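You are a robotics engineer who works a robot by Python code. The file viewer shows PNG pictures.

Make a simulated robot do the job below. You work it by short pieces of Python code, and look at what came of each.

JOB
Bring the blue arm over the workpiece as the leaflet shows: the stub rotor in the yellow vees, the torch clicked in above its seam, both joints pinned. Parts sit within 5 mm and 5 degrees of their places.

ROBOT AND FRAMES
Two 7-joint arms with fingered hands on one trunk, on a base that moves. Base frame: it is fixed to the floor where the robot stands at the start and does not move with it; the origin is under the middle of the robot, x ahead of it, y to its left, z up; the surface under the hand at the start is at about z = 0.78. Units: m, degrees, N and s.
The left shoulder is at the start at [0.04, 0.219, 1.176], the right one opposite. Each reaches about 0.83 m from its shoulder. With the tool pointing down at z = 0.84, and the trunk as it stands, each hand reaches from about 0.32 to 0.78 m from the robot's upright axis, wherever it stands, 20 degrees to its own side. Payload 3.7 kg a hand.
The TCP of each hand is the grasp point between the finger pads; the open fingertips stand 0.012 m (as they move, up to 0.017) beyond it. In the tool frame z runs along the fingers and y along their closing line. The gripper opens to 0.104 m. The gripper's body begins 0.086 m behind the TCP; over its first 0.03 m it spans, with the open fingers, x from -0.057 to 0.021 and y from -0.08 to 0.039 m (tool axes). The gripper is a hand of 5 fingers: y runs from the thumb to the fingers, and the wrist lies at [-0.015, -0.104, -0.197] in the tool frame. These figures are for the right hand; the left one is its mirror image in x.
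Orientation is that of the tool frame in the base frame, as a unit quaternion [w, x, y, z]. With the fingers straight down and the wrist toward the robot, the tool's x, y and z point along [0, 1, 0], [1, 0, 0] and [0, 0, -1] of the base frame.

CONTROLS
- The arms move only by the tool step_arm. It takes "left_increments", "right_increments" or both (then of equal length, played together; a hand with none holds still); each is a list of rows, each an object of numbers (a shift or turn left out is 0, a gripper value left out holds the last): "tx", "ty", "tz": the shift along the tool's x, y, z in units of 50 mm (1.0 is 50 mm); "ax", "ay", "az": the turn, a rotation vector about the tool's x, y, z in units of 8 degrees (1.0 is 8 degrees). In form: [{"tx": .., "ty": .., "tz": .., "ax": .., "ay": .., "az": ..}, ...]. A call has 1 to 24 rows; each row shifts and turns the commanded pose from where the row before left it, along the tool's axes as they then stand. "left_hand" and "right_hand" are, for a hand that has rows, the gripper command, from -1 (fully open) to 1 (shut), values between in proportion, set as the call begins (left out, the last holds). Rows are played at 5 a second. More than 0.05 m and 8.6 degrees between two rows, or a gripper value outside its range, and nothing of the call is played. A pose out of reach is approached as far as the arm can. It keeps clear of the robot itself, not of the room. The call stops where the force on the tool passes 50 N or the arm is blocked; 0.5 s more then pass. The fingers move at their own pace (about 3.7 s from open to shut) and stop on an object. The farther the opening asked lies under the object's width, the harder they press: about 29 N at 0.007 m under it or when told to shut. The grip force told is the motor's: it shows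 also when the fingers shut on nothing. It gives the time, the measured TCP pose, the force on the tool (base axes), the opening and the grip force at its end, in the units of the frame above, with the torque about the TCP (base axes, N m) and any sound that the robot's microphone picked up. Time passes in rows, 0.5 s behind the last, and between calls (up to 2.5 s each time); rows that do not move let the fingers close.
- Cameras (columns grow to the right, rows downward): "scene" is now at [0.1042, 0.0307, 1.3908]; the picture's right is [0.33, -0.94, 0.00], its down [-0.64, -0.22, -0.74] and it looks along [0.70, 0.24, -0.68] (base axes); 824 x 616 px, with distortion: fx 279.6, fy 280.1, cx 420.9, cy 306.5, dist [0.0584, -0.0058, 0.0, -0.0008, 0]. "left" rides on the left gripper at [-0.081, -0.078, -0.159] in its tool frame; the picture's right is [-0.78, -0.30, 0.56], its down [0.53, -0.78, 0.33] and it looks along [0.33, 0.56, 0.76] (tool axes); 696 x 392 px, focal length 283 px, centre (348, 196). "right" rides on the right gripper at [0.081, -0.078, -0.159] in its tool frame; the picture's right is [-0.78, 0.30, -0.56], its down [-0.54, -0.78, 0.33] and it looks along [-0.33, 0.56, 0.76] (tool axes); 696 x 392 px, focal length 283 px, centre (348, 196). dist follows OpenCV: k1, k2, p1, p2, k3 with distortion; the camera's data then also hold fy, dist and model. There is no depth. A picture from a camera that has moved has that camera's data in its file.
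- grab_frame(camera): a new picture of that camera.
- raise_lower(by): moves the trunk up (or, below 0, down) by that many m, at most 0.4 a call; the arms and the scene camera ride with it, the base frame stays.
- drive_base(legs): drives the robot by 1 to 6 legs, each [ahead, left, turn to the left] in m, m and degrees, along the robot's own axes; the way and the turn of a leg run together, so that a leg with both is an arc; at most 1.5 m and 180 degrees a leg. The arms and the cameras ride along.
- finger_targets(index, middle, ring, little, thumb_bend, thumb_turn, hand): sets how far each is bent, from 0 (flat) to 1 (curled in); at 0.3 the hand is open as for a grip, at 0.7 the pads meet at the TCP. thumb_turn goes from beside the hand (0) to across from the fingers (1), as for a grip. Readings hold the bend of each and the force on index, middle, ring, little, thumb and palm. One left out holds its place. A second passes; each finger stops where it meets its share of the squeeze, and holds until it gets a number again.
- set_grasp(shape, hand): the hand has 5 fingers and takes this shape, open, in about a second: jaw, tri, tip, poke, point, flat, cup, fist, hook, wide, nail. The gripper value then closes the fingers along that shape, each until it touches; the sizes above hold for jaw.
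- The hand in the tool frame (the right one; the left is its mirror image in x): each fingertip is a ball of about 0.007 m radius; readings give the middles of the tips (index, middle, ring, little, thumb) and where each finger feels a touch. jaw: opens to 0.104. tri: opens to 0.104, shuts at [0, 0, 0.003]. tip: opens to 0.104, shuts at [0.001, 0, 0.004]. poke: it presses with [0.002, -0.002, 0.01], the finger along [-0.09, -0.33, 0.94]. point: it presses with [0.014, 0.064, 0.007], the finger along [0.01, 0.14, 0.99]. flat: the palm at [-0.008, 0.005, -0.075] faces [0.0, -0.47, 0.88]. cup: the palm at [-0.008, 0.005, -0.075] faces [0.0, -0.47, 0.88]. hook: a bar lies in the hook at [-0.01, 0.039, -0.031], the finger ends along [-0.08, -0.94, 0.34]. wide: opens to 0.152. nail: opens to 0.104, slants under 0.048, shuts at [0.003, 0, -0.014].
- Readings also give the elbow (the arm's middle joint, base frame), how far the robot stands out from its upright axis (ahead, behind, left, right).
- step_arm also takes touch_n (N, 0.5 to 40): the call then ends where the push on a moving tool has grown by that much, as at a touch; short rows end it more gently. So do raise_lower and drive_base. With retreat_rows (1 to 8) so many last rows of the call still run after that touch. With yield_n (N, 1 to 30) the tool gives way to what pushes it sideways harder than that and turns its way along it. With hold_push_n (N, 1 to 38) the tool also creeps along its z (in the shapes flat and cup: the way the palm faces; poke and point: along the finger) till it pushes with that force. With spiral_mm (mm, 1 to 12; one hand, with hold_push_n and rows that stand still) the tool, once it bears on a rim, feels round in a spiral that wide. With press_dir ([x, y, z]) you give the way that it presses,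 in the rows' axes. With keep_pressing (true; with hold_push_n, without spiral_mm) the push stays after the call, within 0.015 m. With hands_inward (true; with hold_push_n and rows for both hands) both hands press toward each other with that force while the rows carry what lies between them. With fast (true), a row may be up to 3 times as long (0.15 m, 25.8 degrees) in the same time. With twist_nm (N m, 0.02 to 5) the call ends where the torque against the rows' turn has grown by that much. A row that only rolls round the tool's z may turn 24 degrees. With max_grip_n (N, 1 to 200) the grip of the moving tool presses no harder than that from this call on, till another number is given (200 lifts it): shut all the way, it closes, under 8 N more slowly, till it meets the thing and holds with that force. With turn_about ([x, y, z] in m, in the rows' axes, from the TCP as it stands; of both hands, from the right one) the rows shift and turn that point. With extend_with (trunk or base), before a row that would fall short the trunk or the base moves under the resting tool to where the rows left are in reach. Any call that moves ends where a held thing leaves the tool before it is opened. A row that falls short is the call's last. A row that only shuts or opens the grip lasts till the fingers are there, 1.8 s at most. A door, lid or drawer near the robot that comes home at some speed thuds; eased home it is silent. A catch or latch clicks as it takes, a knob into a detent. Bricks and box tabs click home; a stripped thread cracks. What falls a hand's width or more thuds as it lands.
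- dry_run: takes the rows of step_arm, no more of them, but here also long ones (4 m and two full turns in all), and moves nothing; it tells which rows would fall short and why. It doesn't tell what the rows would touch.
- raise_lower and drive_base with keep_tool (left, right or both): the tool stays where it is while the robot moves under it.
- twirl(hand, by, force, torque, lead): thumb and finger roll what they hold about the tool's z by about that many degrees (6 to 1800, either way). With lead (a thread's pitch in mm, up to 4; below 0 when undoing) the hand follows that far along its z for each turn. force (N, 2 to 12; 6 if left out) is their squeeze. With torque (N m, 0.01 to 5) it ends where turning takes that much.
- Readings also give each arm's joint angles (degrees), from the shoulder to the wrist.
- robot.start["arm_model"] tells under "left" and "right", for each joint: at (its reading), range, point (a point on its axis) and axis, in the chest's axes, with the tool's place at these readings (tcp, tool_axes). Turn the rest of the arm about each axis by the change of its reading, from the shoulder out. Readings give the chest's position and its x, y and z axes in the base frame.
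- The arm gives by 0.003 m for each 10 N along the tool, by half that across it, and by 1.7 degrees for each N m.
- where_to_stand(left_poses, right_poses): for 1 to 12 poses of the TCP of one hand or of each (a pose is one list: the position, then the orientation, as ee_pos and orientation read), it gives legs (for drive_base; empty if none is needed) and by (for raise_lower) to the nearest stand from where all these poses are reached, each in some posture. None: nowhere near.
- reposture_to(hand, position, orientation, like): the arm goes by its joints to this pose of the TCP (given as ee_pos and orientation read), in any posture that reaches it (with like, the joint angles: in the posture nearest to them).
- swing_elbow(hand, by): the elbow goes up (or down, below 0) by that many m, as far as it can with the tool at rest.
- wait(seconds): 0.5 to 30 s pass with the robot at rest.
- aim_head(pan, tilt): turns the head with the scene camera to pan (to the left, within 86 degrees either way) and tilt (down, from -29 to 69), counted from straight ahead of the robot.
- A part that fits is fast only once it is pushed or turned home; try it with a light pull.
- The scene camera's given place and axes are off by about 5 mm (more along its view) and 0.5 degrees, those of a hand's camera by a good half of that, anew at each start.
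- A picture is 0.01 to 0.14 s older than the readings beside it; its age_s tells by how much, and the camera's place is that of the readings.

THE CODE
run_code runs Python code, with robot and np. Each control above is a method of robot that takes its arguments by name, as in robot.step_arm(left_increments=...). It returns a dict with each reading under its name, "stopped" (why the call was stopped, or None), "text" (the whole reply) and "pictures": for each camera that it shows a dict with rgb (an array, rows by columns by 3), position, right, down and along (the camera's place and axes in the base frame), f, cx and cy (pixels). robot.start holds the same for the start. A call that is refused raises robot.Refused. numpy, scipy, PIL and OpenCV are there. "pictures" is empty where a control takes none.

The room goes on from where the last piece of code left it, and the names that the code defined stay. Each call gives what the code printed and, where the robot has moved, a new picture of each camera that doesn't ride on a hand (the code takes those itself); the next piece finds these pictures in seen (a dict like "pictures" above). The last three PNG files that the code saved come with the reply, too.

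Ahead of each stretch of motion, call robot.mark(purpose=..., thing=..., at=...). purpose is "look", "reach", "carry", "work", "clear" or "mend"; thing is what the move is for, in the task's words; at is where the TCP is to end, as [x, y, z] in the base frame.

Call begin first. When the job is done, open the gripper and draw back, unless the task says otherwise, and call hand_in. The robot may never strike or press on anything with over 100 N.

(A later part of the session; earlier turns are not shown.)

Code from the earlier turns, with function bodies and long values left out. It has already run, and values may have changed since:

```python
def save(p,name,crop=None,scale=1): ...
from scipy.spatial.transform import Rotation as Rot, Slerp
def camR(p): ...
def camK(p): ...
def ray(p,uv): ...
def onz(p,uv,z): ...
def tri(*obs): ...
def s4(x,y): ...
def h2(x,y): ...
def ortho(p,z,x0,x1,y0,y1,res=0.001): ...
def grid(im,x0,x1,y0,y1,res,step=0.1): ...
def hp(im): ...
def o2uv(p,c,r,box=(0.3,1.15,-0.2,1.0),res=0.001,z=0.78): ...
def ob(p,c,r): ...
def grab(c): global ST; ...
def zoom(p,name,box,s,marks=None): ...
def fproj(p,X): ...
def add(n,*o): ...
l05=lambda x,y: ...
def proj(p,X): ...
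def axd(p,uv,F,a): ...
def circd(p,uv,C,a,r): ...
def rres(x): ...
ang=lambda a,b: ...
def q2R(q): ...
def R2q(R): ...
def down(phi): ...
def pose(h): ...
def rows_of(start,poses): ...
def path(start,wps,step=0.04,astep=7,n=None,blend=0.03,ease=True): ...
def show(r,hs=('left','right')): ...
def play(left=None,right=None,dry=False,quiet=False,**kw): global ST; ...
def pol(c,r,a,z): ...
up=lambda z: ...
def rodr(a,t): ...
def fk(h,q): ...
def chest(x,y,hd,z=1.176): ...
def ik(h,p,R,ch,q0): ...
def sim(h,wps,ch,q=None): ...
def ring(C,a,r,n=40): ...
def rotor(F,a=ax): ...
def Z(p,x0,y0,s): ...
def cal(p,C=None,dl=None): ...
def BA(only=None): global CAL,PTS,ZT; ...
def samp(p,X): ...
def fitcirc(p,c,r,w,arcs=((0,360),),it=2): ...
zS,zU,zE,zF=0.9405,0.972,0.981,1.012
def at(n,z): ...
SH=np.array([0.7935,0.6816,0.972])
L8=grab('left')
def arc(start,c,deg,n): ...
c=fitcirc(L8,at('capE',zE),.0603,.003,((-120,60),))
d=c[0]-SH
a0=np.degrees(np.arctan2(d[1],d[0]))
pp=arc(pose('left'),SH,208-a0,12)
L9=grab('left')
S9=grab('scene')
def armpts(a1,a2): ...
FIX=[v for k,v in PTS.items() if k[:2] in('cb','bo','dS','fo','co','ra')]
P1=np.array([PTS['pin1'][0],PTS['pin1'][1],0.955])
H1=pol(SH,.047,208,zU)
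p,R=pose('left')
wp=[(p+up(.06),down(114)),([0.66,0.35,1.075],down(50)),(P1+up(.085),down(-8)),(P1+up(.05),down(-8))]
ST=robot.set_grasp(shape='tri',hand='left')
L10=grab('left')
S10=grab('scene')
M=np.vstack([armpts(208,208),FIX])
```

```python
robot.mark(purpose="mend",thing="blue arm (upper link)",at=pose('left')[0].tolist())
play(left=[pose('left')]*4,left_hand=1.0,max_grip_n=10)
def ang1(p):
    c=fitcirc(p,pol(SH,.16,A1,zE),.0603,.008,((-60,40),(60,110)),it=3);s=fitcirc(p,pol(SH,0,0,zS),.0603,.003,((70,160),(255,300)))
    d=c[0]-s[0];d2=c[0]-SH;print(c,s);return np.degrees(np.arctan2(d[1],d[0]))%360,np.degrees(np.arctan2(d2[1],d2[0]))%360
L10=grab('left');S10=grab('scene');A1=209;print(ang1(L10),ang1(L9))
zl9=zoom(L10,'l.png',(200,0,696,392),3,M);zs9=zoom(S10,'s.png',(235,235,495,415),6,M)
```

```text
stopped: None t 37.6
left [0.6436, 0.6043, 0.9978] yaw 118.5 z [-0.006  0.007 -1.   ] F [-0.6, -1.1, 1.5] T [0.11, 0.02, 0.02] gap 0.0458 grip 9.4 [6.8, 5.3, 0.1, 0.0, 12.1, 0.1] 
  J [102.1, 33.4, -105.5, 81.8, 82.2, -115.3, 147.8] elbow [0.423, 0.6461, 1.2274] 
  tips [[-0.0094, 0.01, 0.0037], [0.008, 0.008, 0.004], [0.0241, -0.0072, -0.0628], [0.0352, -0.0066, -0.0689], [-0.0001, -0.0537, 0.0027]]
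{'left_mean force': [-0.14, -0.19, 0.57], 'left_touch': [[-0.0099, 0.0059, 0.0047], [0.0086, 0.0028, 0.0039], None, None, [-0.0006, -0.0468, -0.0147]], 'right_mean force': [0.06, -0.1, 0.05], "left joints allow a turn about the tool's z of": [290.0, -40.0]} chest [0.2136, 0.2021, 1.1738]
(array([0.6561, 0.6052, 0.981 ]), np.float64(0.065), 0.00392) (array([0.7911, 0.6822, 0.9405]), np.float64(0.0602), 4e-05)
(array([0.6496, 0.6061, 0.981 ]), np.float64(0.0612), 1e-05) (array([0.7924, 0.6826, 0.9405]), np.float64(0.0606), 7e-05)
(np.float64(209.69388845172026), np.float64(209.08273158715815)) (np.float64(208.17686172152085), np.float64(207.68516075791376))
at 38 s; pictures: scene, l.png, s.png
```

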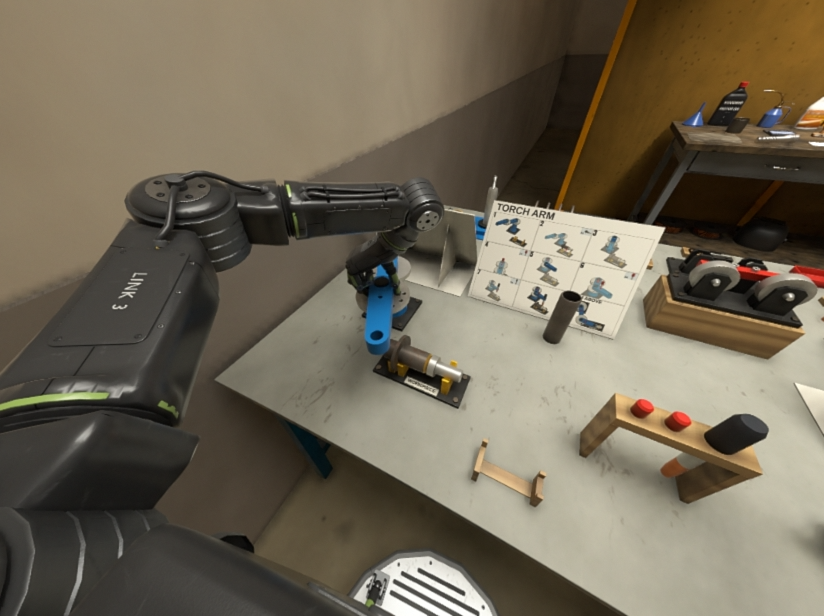

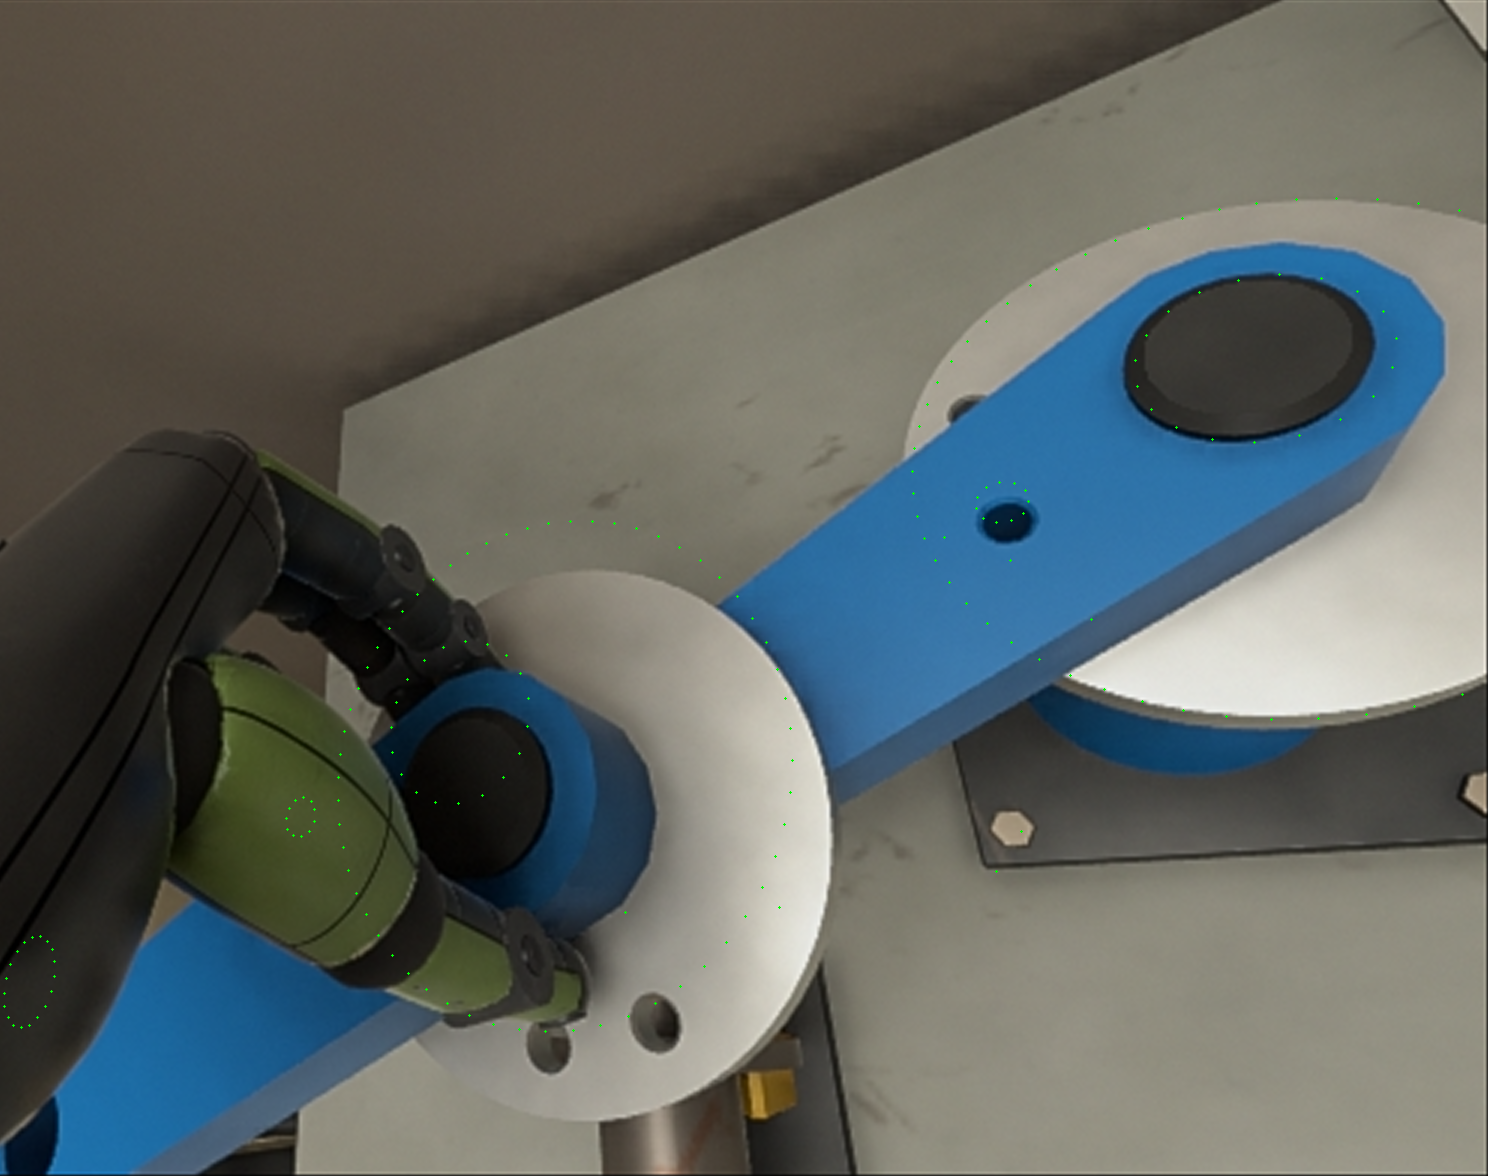

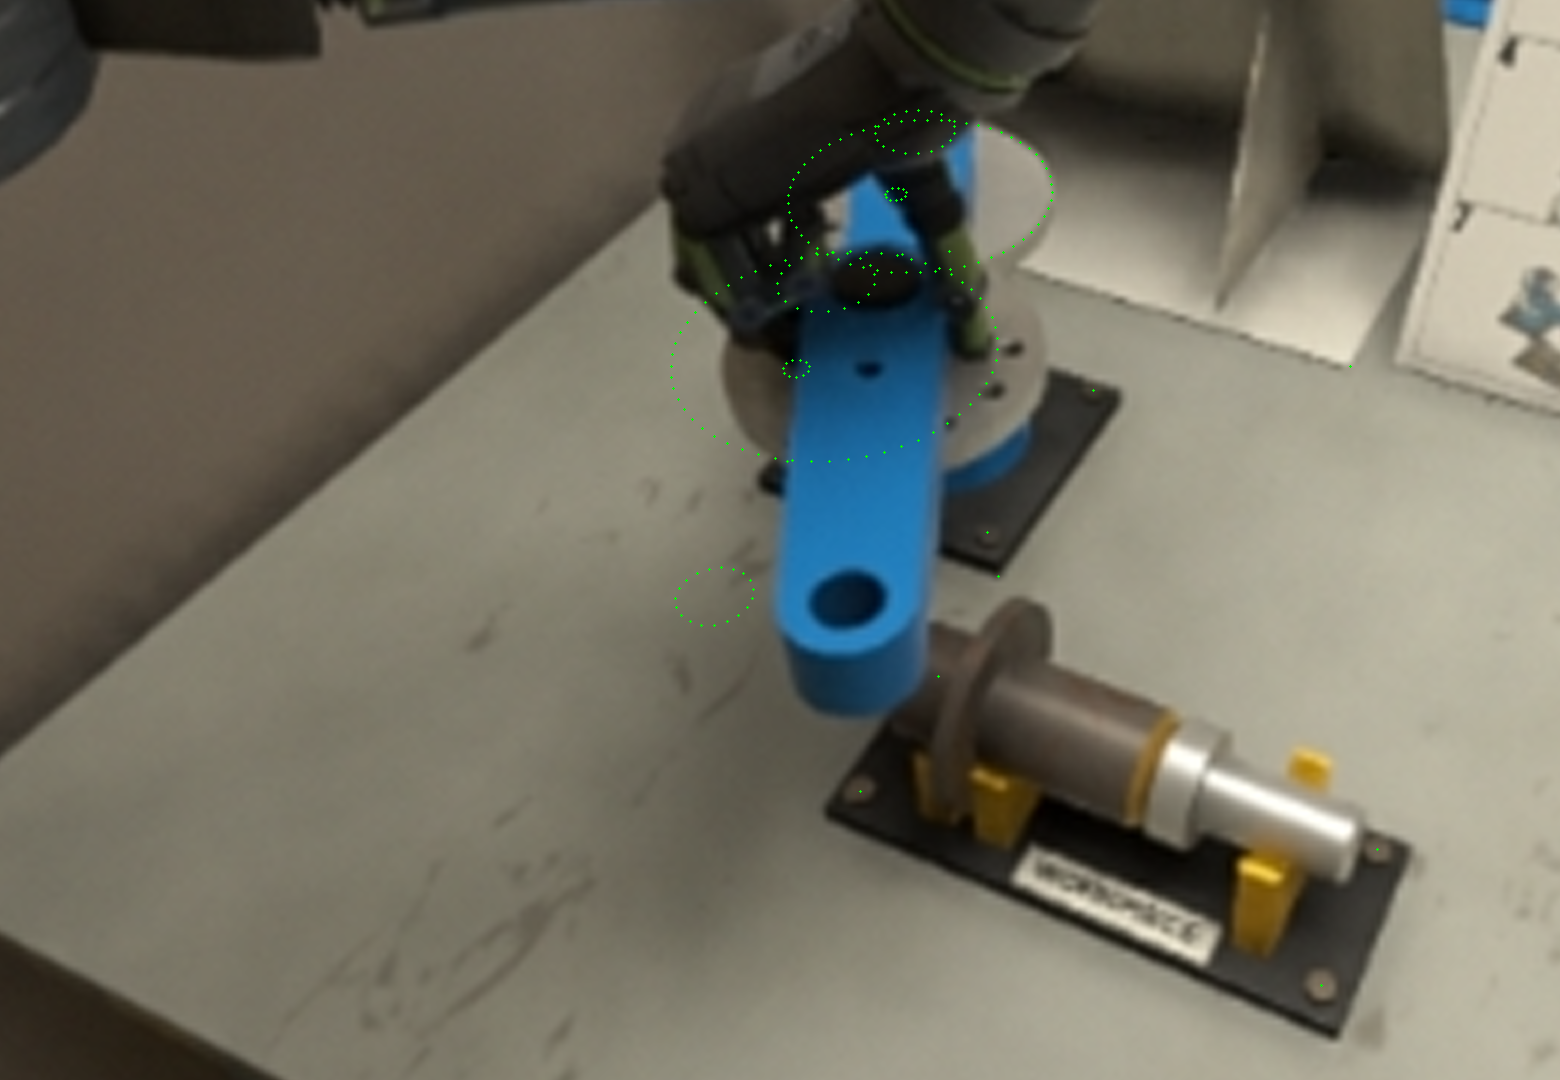

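```python
A1=214.5;a=ang1(L10);print(a)
assert 213<a[0]<217
pp=arc(pose('left'),SH,208.1-a[0],5)
robot.mark(purpose="mend",thing="blue arm (upper link)",at=pp[-1][0].tolist())
play(left=pp)
L11=grab('left');S11=grab('scene');A1=208;print(ang1(L11))
zl9=zoom(L11,'l.png',(200,0,696,392),3,M);zs9=zoom(S11,'s.png',(235,235,495,415),6,M)
```

```text
(array([0.6587, 0.5914, 0.981 ]), np.float64(0.0606), 1e-05) (array([0.7911, 0.6822, 0.9405]), np.float64(0.0602), 4e-05)
(np.float64(214.42528357574798), np.float64(213.7837426299437))
stopped: None t 39.1
left [0.6368, 0.6207, 1.0001] yaw 112.1 z [-0.003  0.006 -1.   ] F [1.6, -0.4, 3.8] T [0.1, 0.01, 0.05] gap 0.0451 grip 9.6 [6.5, 4.1, 0.0, 0.1, 12.4, 0.1] 
  J [109.2, 35.7, -115.8, 86.6, 84.8, -107.5, 143.0] elbow [0.406, 0.6522, 1.2552] 
  tips [[-0.0086, 0.0105, 0.0051], [0.0087, 0.0082, 0.0035], [0.0251, -0.0049, -0.066], [0.037, -0.0047, -0.0709], [-0.0012, -0.053, 0.0034]]
{'left_touch': [[-0.0104, 0.0058, 0.0049], [0.008, 0.0029, 0.0046], None, None, [-0.0015, -0.0473, -0.0151]], "left joints allow a turn about the tool's z of": [280.0, -60.0]} chest [0.2139, 0.2023, 1.1741]
(array([0.6516, 0.6053, 0.981 ]), np.float64(0.0605), 0.0) (array([0.7925, 0.6818, 0.9405]), np.float64(0.0601), 4e-05)
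(np.float64(208.5014559160849), np.float64(208.2769731552757))
at 39 s; pictures: scene, l.png, s.png
```

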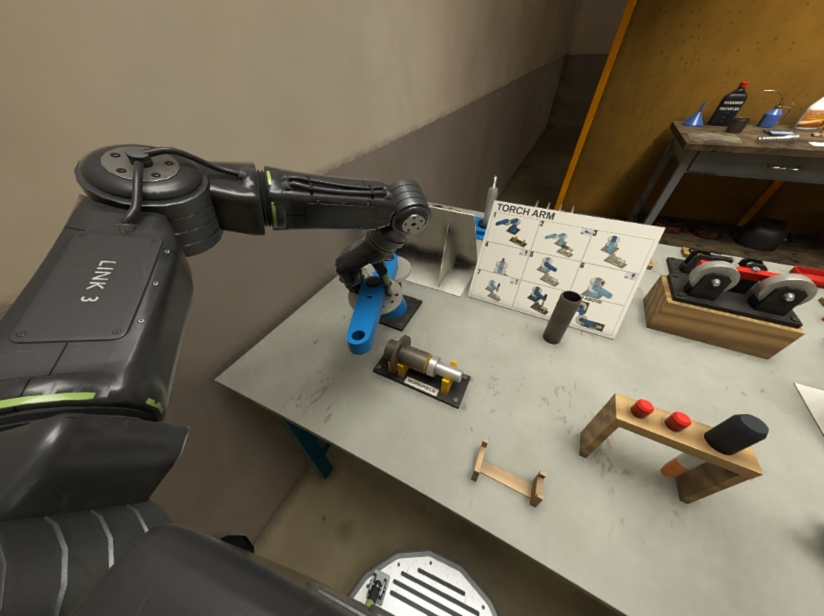

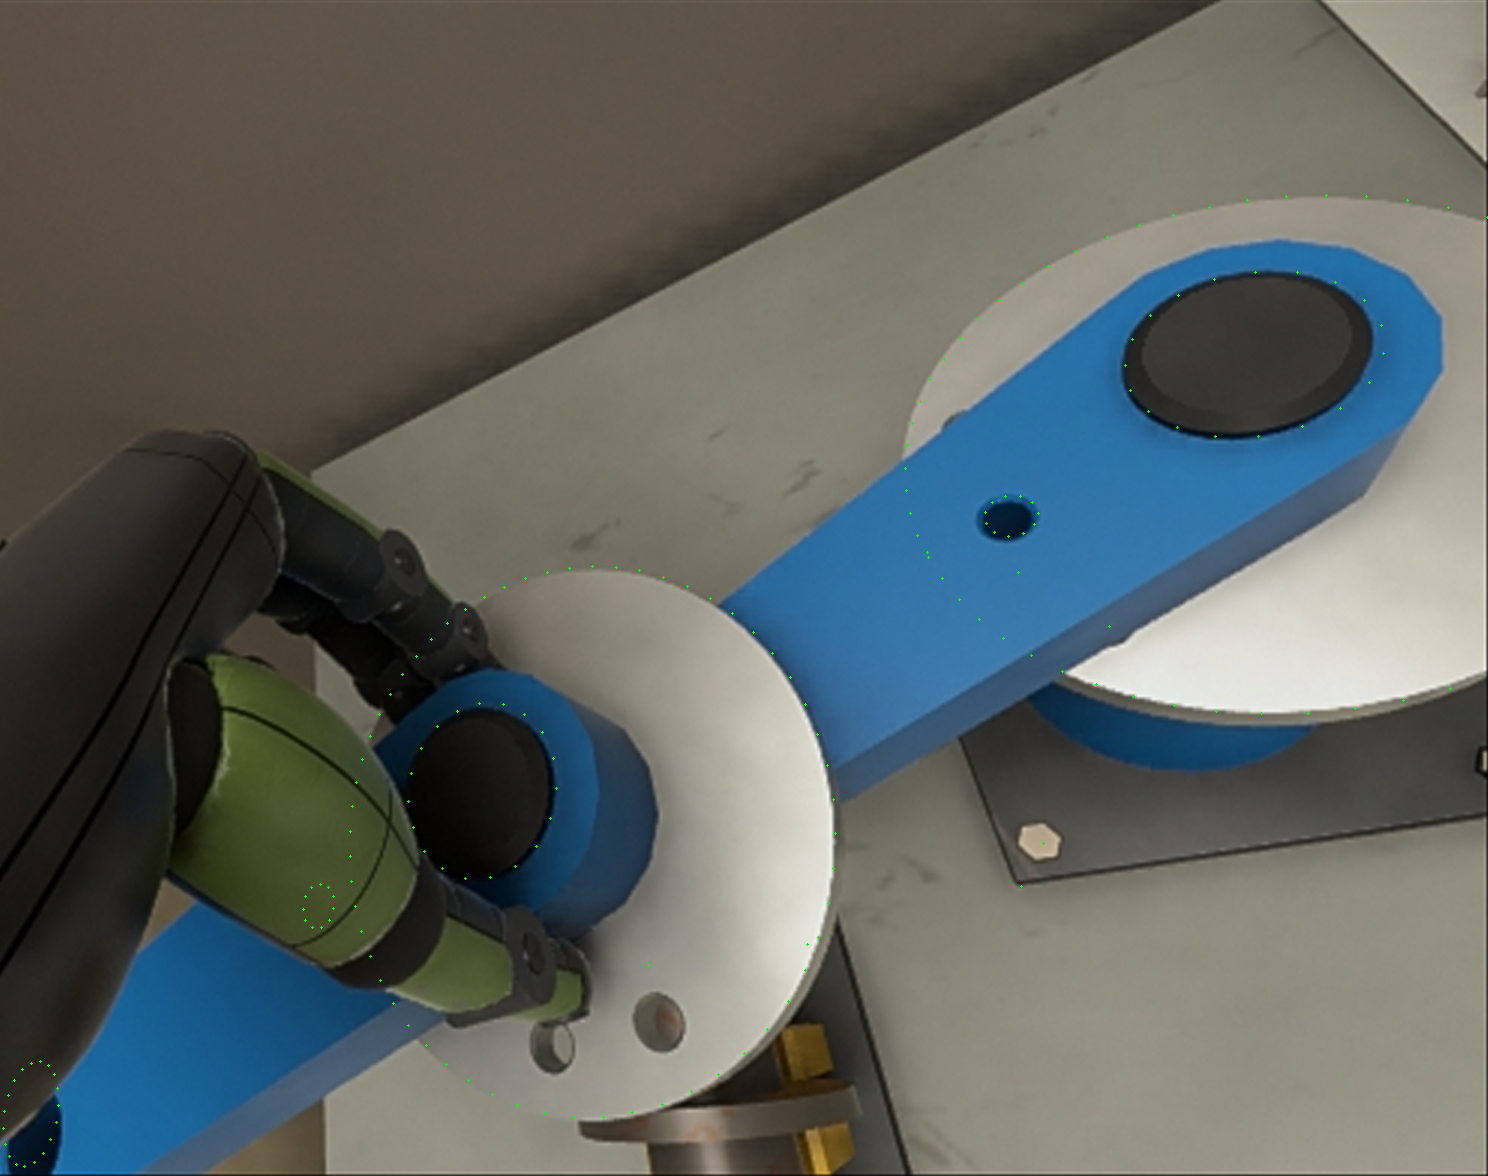

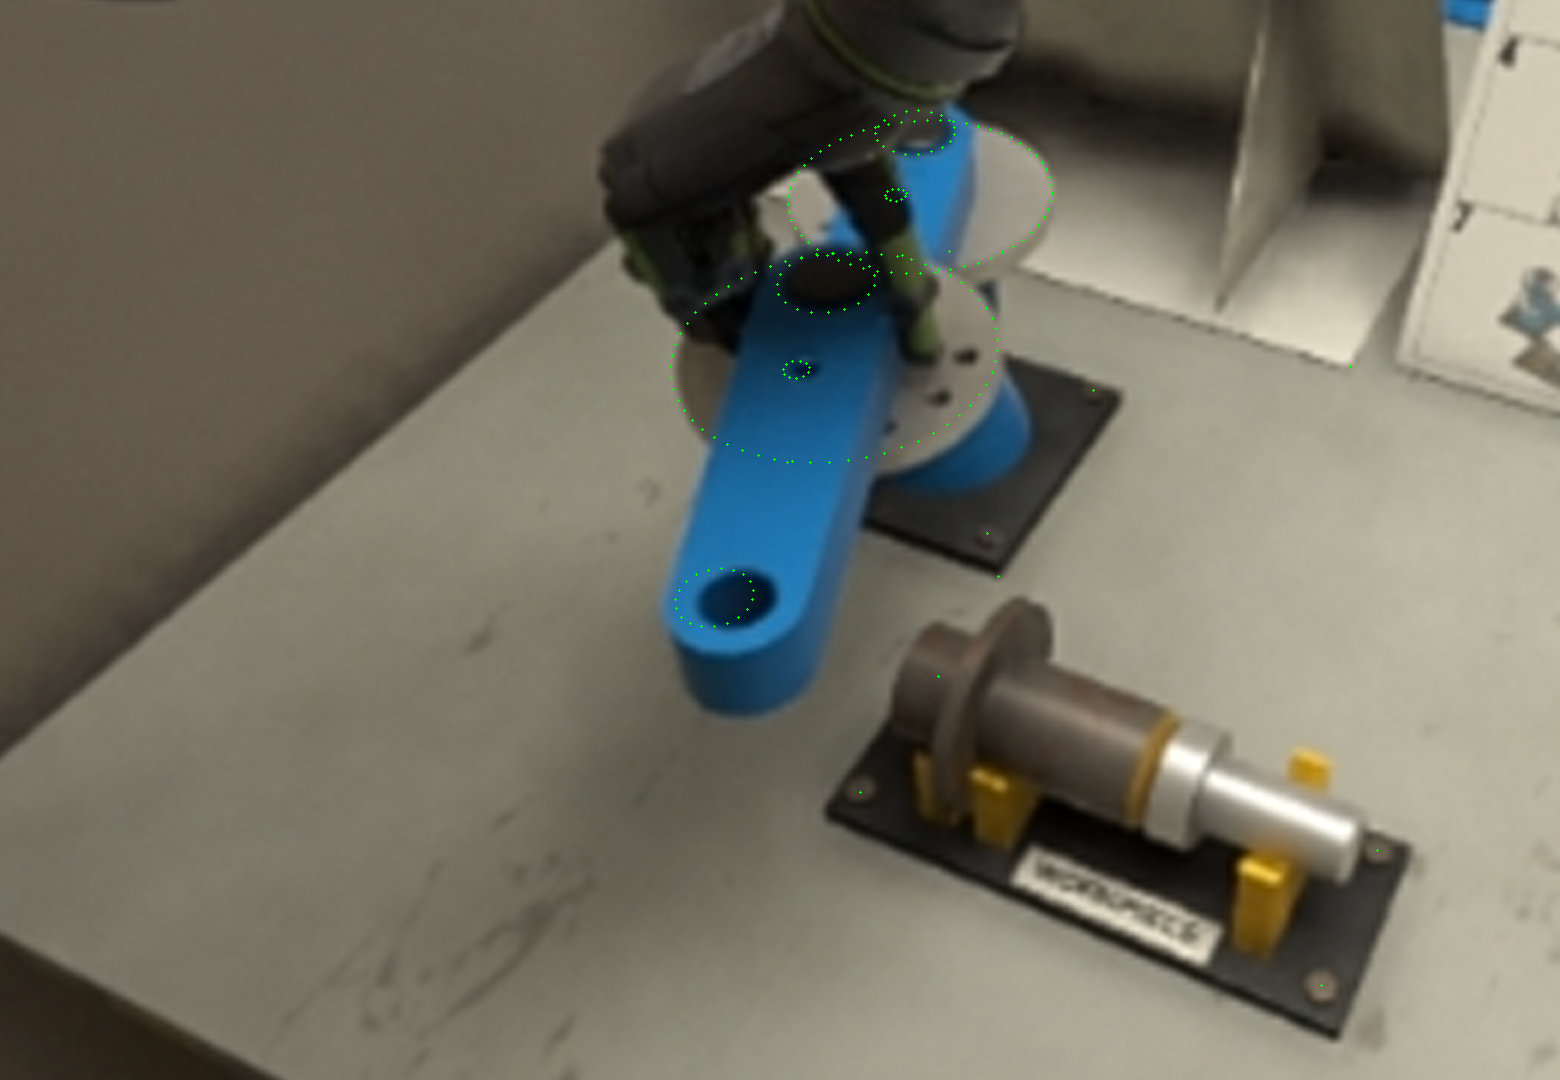

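```python
b=ST['left_bend'];print(b)
p,R=pose('left')
robot.mark(purpose="clear",thing="blue arm",at=(p+up(.05)).tolist())
ST=robot.finger_targets(hand='left',index=b[0]-.13,middle=b[1]-.13,thumb_bend=max(b[4]-.13,0.15));show(ST,['left'])
L12=grab('left');print(ang1(L12));zl9=zoom(L12,'l.png',(200,0,696,392),3,M)
```

```text
[0.66, 0.69, 1.0, 1.0, 0.36, 0.98]
stopped: None t 40.4
left [0.6356, 0.6196, 0.9987] yaw 112.1 z [-0.003  0.004 -1.   ] F [0.0, -0.1, -0.6] T [0.02, 0.0, 0.0] gap 0.0702 grip 0.0 [0.1, 0.1, 0.0, 0.0, 0.1, 0.0] 
  J [109.2, 35.8, -115.7, 86.8, 84.8, -107.5, 143.0] elbow [0.406, 0.6522, 1.2552] 
  tips [[-0.0062, 0.0198, 0.0044], [0.0107, 0.0176, 0.0025], [0.0246, -0.0042, -0.0661], [0.037, -0.0047, -0.0709], [0.0032, -0.0638, -0.0017]]
{'left_mean force': [0.09, -0.16, 0.42], 'right_mean force': [-0.01, 0.01, 0.18]} chest [0.2138, 0.2026, 1.1741]
(array([0.6492, 0.6063, 0.981 ]), np.float64(0.061), 1e-05) (array([0.7911, 0.6829, 0.9405]), np.float64(0.0603), 8e-05)
(np.float64(208.36848100481865), np.float64(207.5776045878284))
at 40 s; pictures: scene, l.png
```

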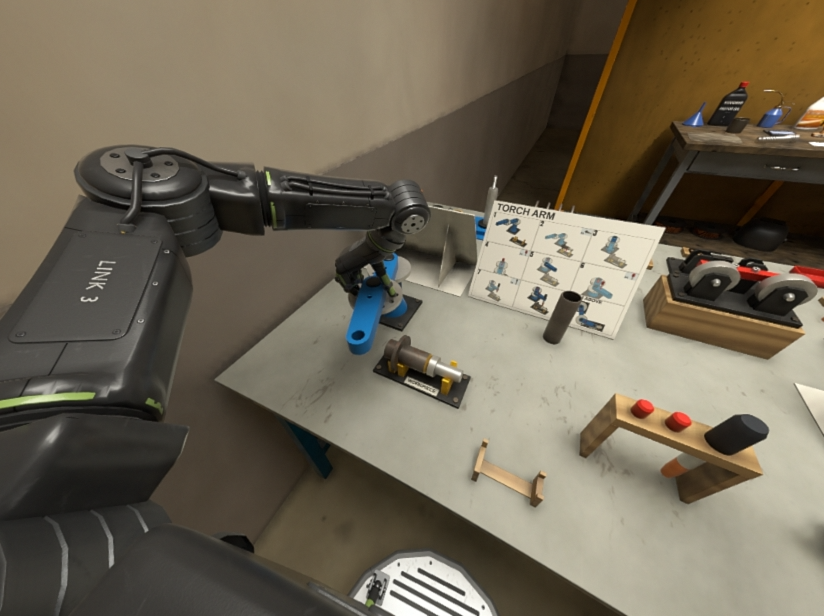

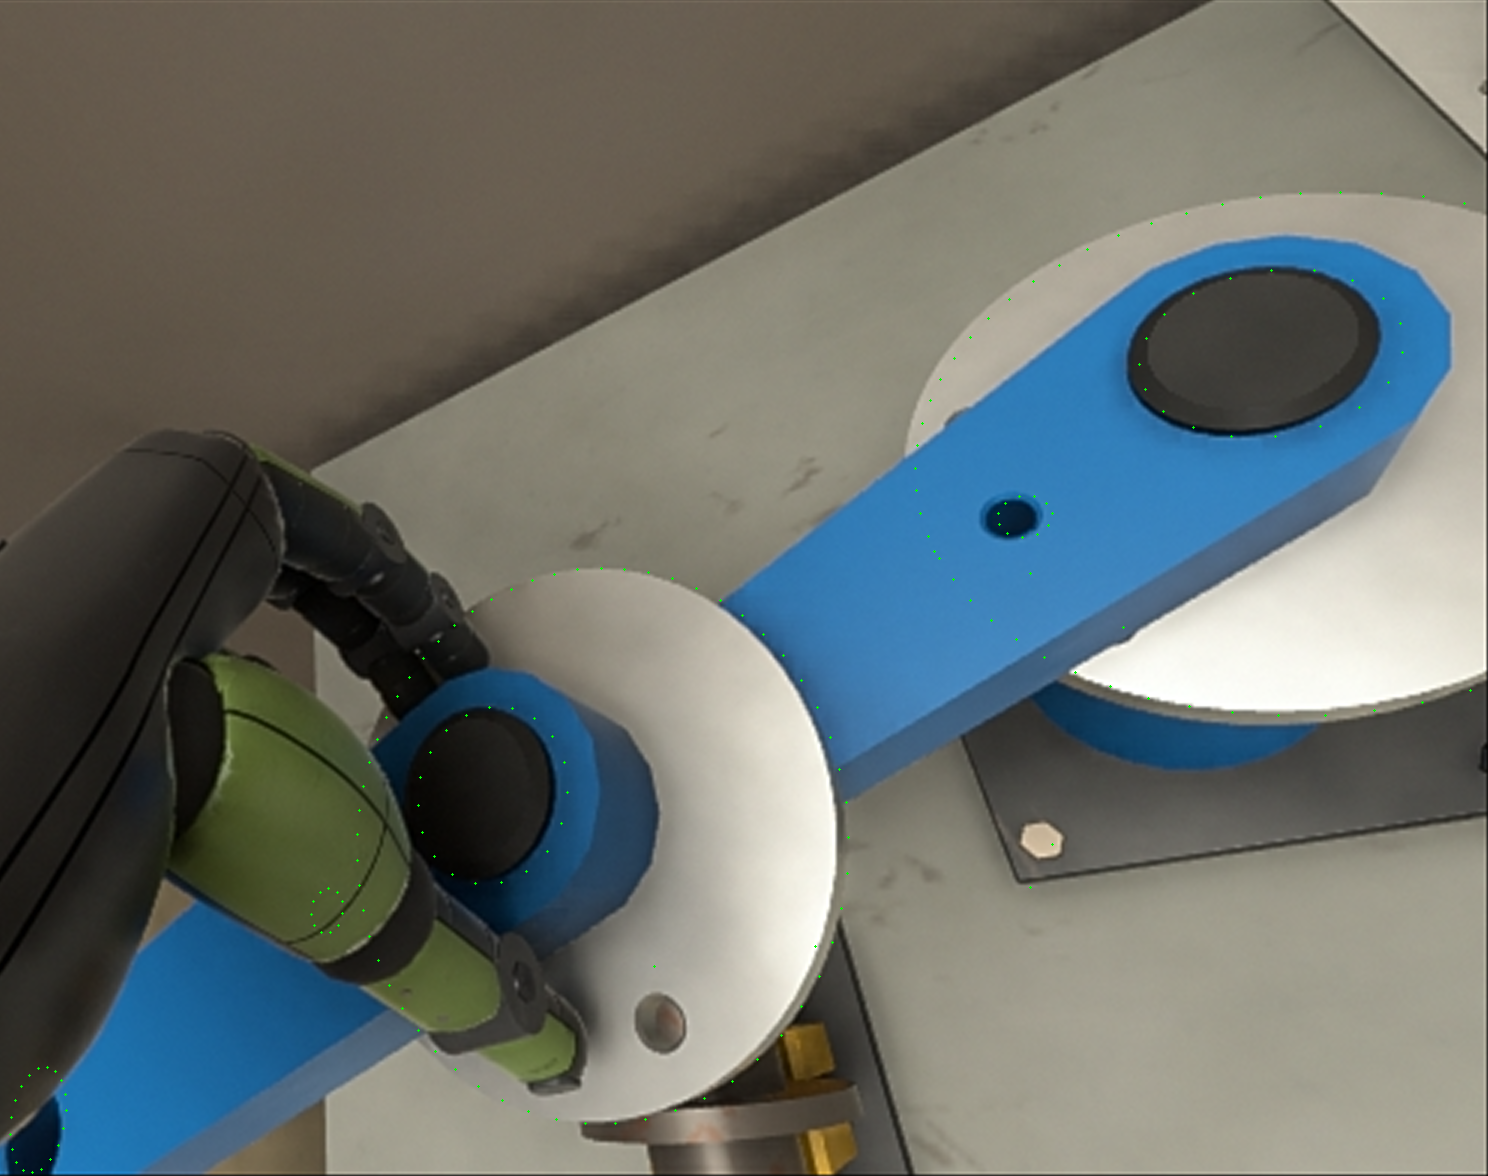

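```python
p,R=pose('left')
play(left=[(p+up(.015),R),(p+up(.045),R)],quiet=True);assert ST['stopped'] is None
robot.mark(purpose="reach",thing="first pin",at=P1.tolist())
p,R=pose('left')
pp=path((p,R),[(p+[0,-.02,.025],down(106)),(P1+[0,0.01,.09],down(-15)),(P1+up(.045),down(-15))],step=0.04,astep=7.5,blend=.04)
print(len(pp));play(left=pp,left_hand=0.0)
L13=grab('left');S13=grab('scene');R13=grab('right')
def knob(c,top): return np.vstack([ring([c[0],c[1],top],[0,0,1],.008,20),ring([c[0],c[1],top-.003],[0,0,1],.0108,24),ring([c[0],c[1],top-.024],[0,0,1],.0108,24)])
MK=np.vstack([knob(PTS['pin1'],.966),knob(PTS['pin2'],.966),FIX,[PTS['torch']]])
zl=zoom(L13,'l.png',(200,50,600,392),4,MK);zr=zoom(R13,'r.png',(0,0,350,300),4,MK)
```

```text
20
stopped: None t 45.8
left [0.6925, 0.0873, 1.0009] yaw -15.0 z [-0.    -0.003 -1.   ] F [-0.4, -0.5, -0.3] T [0.0, -0.03, 0.0] gap 0.0515 grip 0.0 [0.0, 0.1, 0.0, 0.1, 0.1, 0.0] 
  J [97.2, -12.3, -92.8, 80.0, 63.2, -71.5, 69.9] elbow [0.5124, 0.4136, 1.2105] 
  tips [[-0.0087, 0.033, 0.004], [0.0084, 0.0333, 0.004], [0.0252, -0.0071, -0.055], [0.0363, -0.0082, -0.062], [-0.0005, -0.0341, 0.0024]]
{"left joints allow a turn about the tool's z of": [90.0, -30.0]} chest [0.2146, 0.2011, 1.176]
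at 46 s; pictures: scene, l.png, r.png
```

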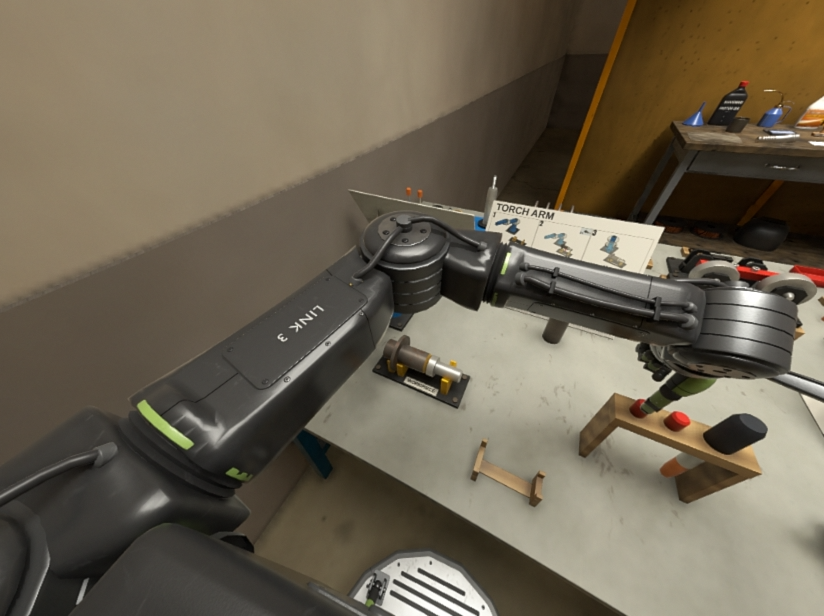

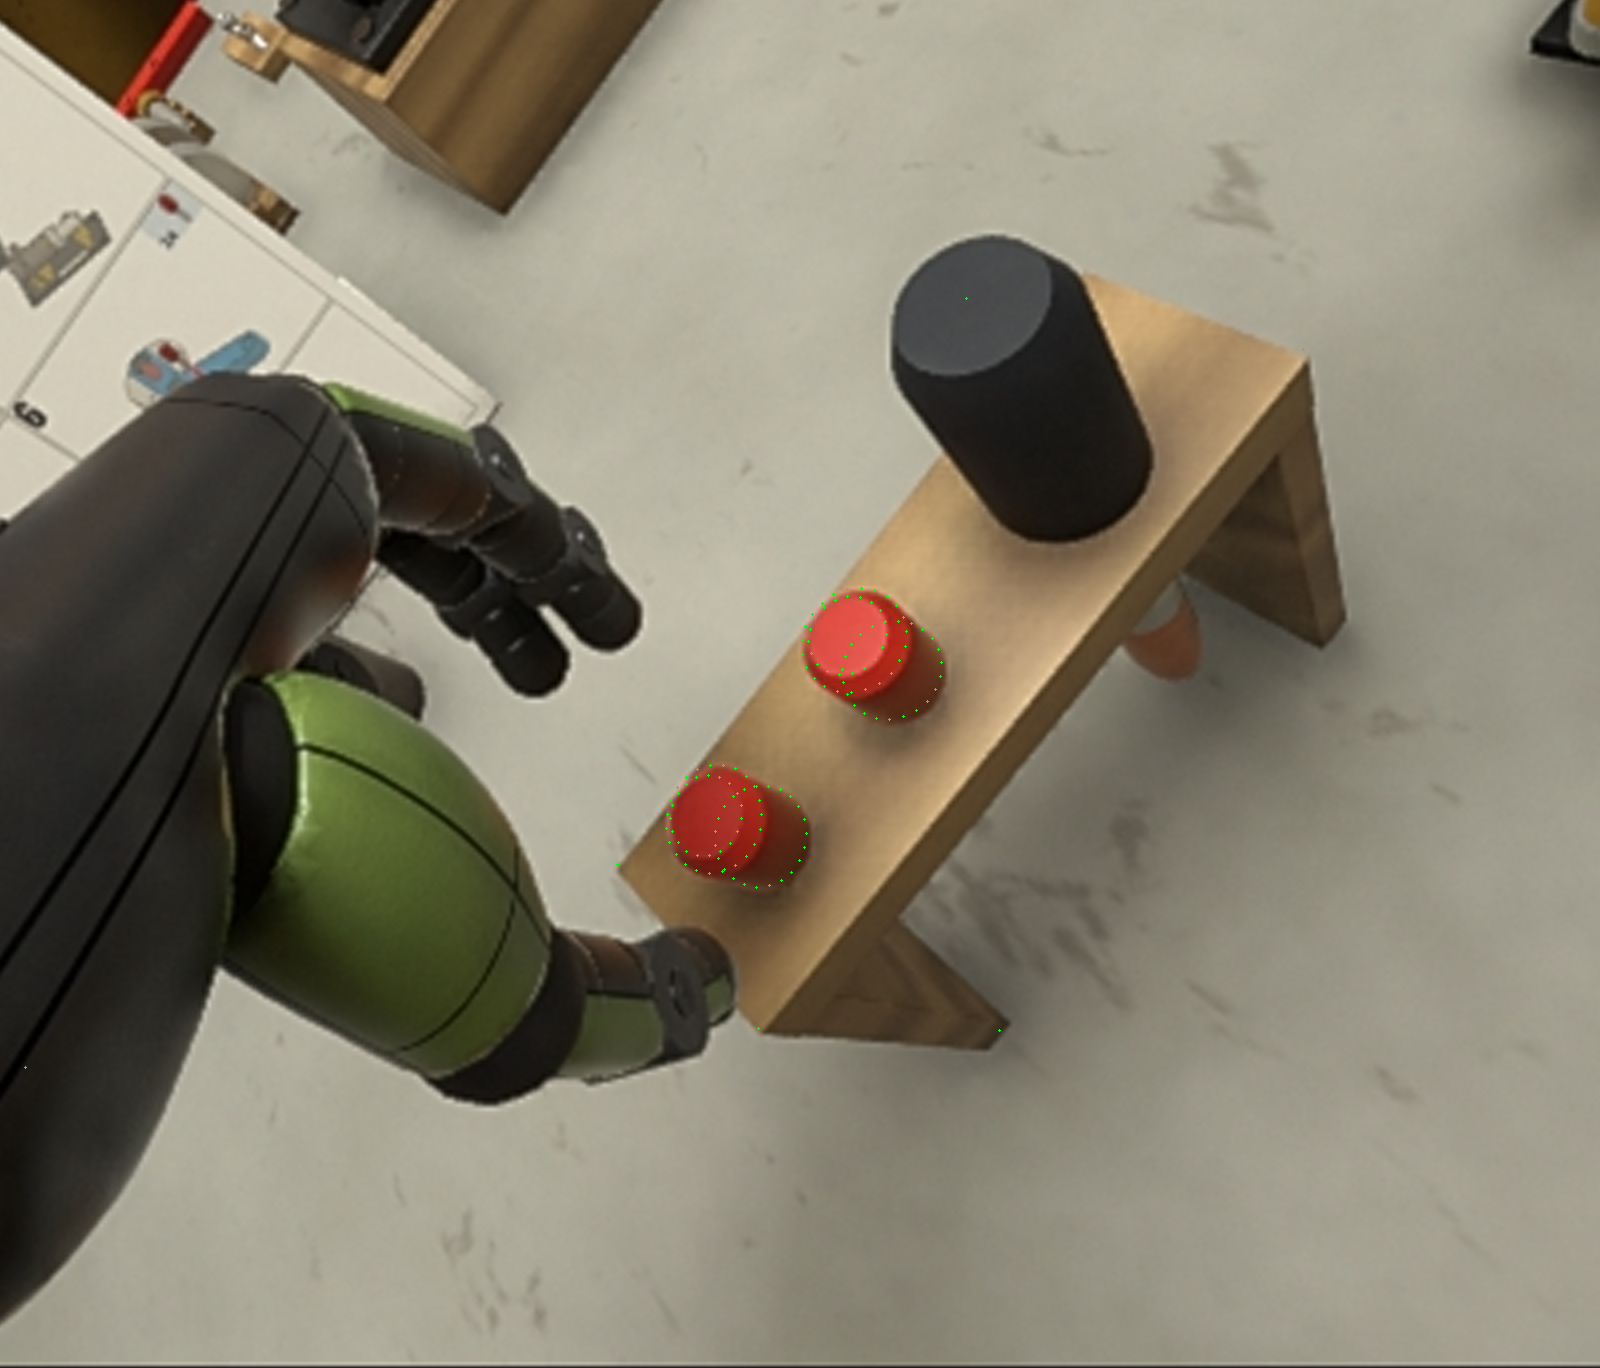

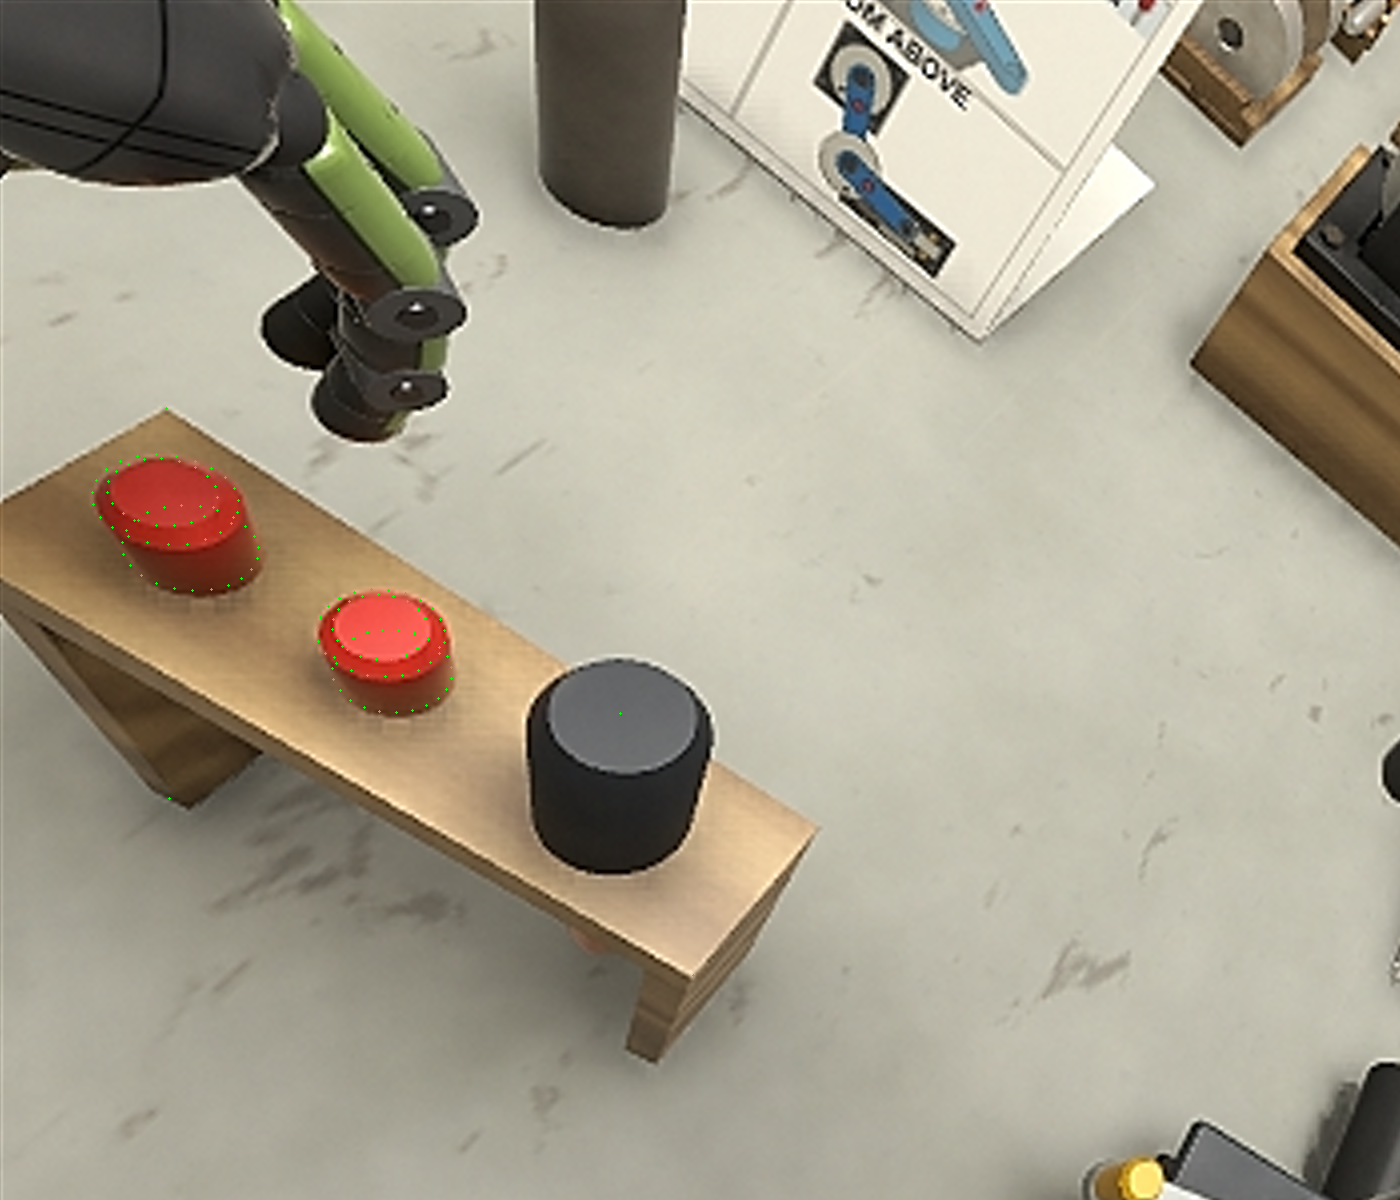

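```python
P1=np.array([0.6941,0.0866,0.9565])
play(left=path(pose('left'),[(P1+up(.02),down(-15)),(P1,down(-15))],step=0.02),left_hand=0.25)
play(left=[pose('left')]*3,left_hand=1.0,max_grip_n=15)
L14=grab('left');R14=grab('right');S14=grab('scene');GP1=pose('left')
zl=zoom(L14,'l.png',(250,150,500,350),6,MK);zr=zoom(R14,'r.png',(0,50,200,250),5,MK)
```

```text
stopped: None t 47.1
left [0.6955, 0.0873, 0.9575] yaw -15.0 z [ 0.003  0.002 -1.   ] F [0.1, -0.2, -0.4] T [-0.01, 0.01, -0.03] gap 0.04 grip 0.0 [0.0, 0.0, 0.0, 0.0, 0.0, 0.0] 
  J [89.3, -12.6, -92.8, 79.4, 55.1, -72.0, 69.6] elbow [0.5152, 0.414, 1.17] 
  tips [[-0.0074, 0.0256, 0.004], [0.0094, 0.0272, 0.0046], [0.0252, -0.0071, -0.055], [0.0369, -0.0078, -0.0616], [0.0004, -0.0276, 0.0032]]
{"left joints allow a turn about the tool's z of": [90.0, -30.0]} chest [0.2147, 0.1998, 1.1736]
stopped: None t 49.6
left [0.6955, 0.0871, 0.9576] yaw -15.0 z [ 0.006  0.002 -1.   ] F [-0.8, 0.0, -1.2] T [-0.01, 0.01, -0.03] gap 0.0133 grip 11.4 [6.1, 4.0, 0.0, 0.0, 10.1, 0.0] 
  J [89.4, -12.6, -92.8, 79.4, 55.1, -72.0, 69.6] elbow [0.5152, 0.414, 1.17] 
  tips [[-0.0087, 0.0124, 0.0048], [0.0088, 0.0081, 0.0025], [0.024, -0.0063, -0.0621], [0.0359, -0.0078, -0.067], [0.0002, -0.0176, 0.0032]]
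{'left_mean force': [0.21, 0.05, 0.02], 'left_touch': [[-0.0065, 0.0076, 0.0041], [0.0055, 0.0053, 0.0024], None, None, [-0.0009, -0.0135, 0.0026]], 'right_mean force': [-0.16, 0.05, 0.16], "left joints allow a turn about the tool's z of": [90.0, -30.0]} chest [0.2147, 0.1998, 1.1736]
at 50 s; pictures: scene, l.png, r.png
```

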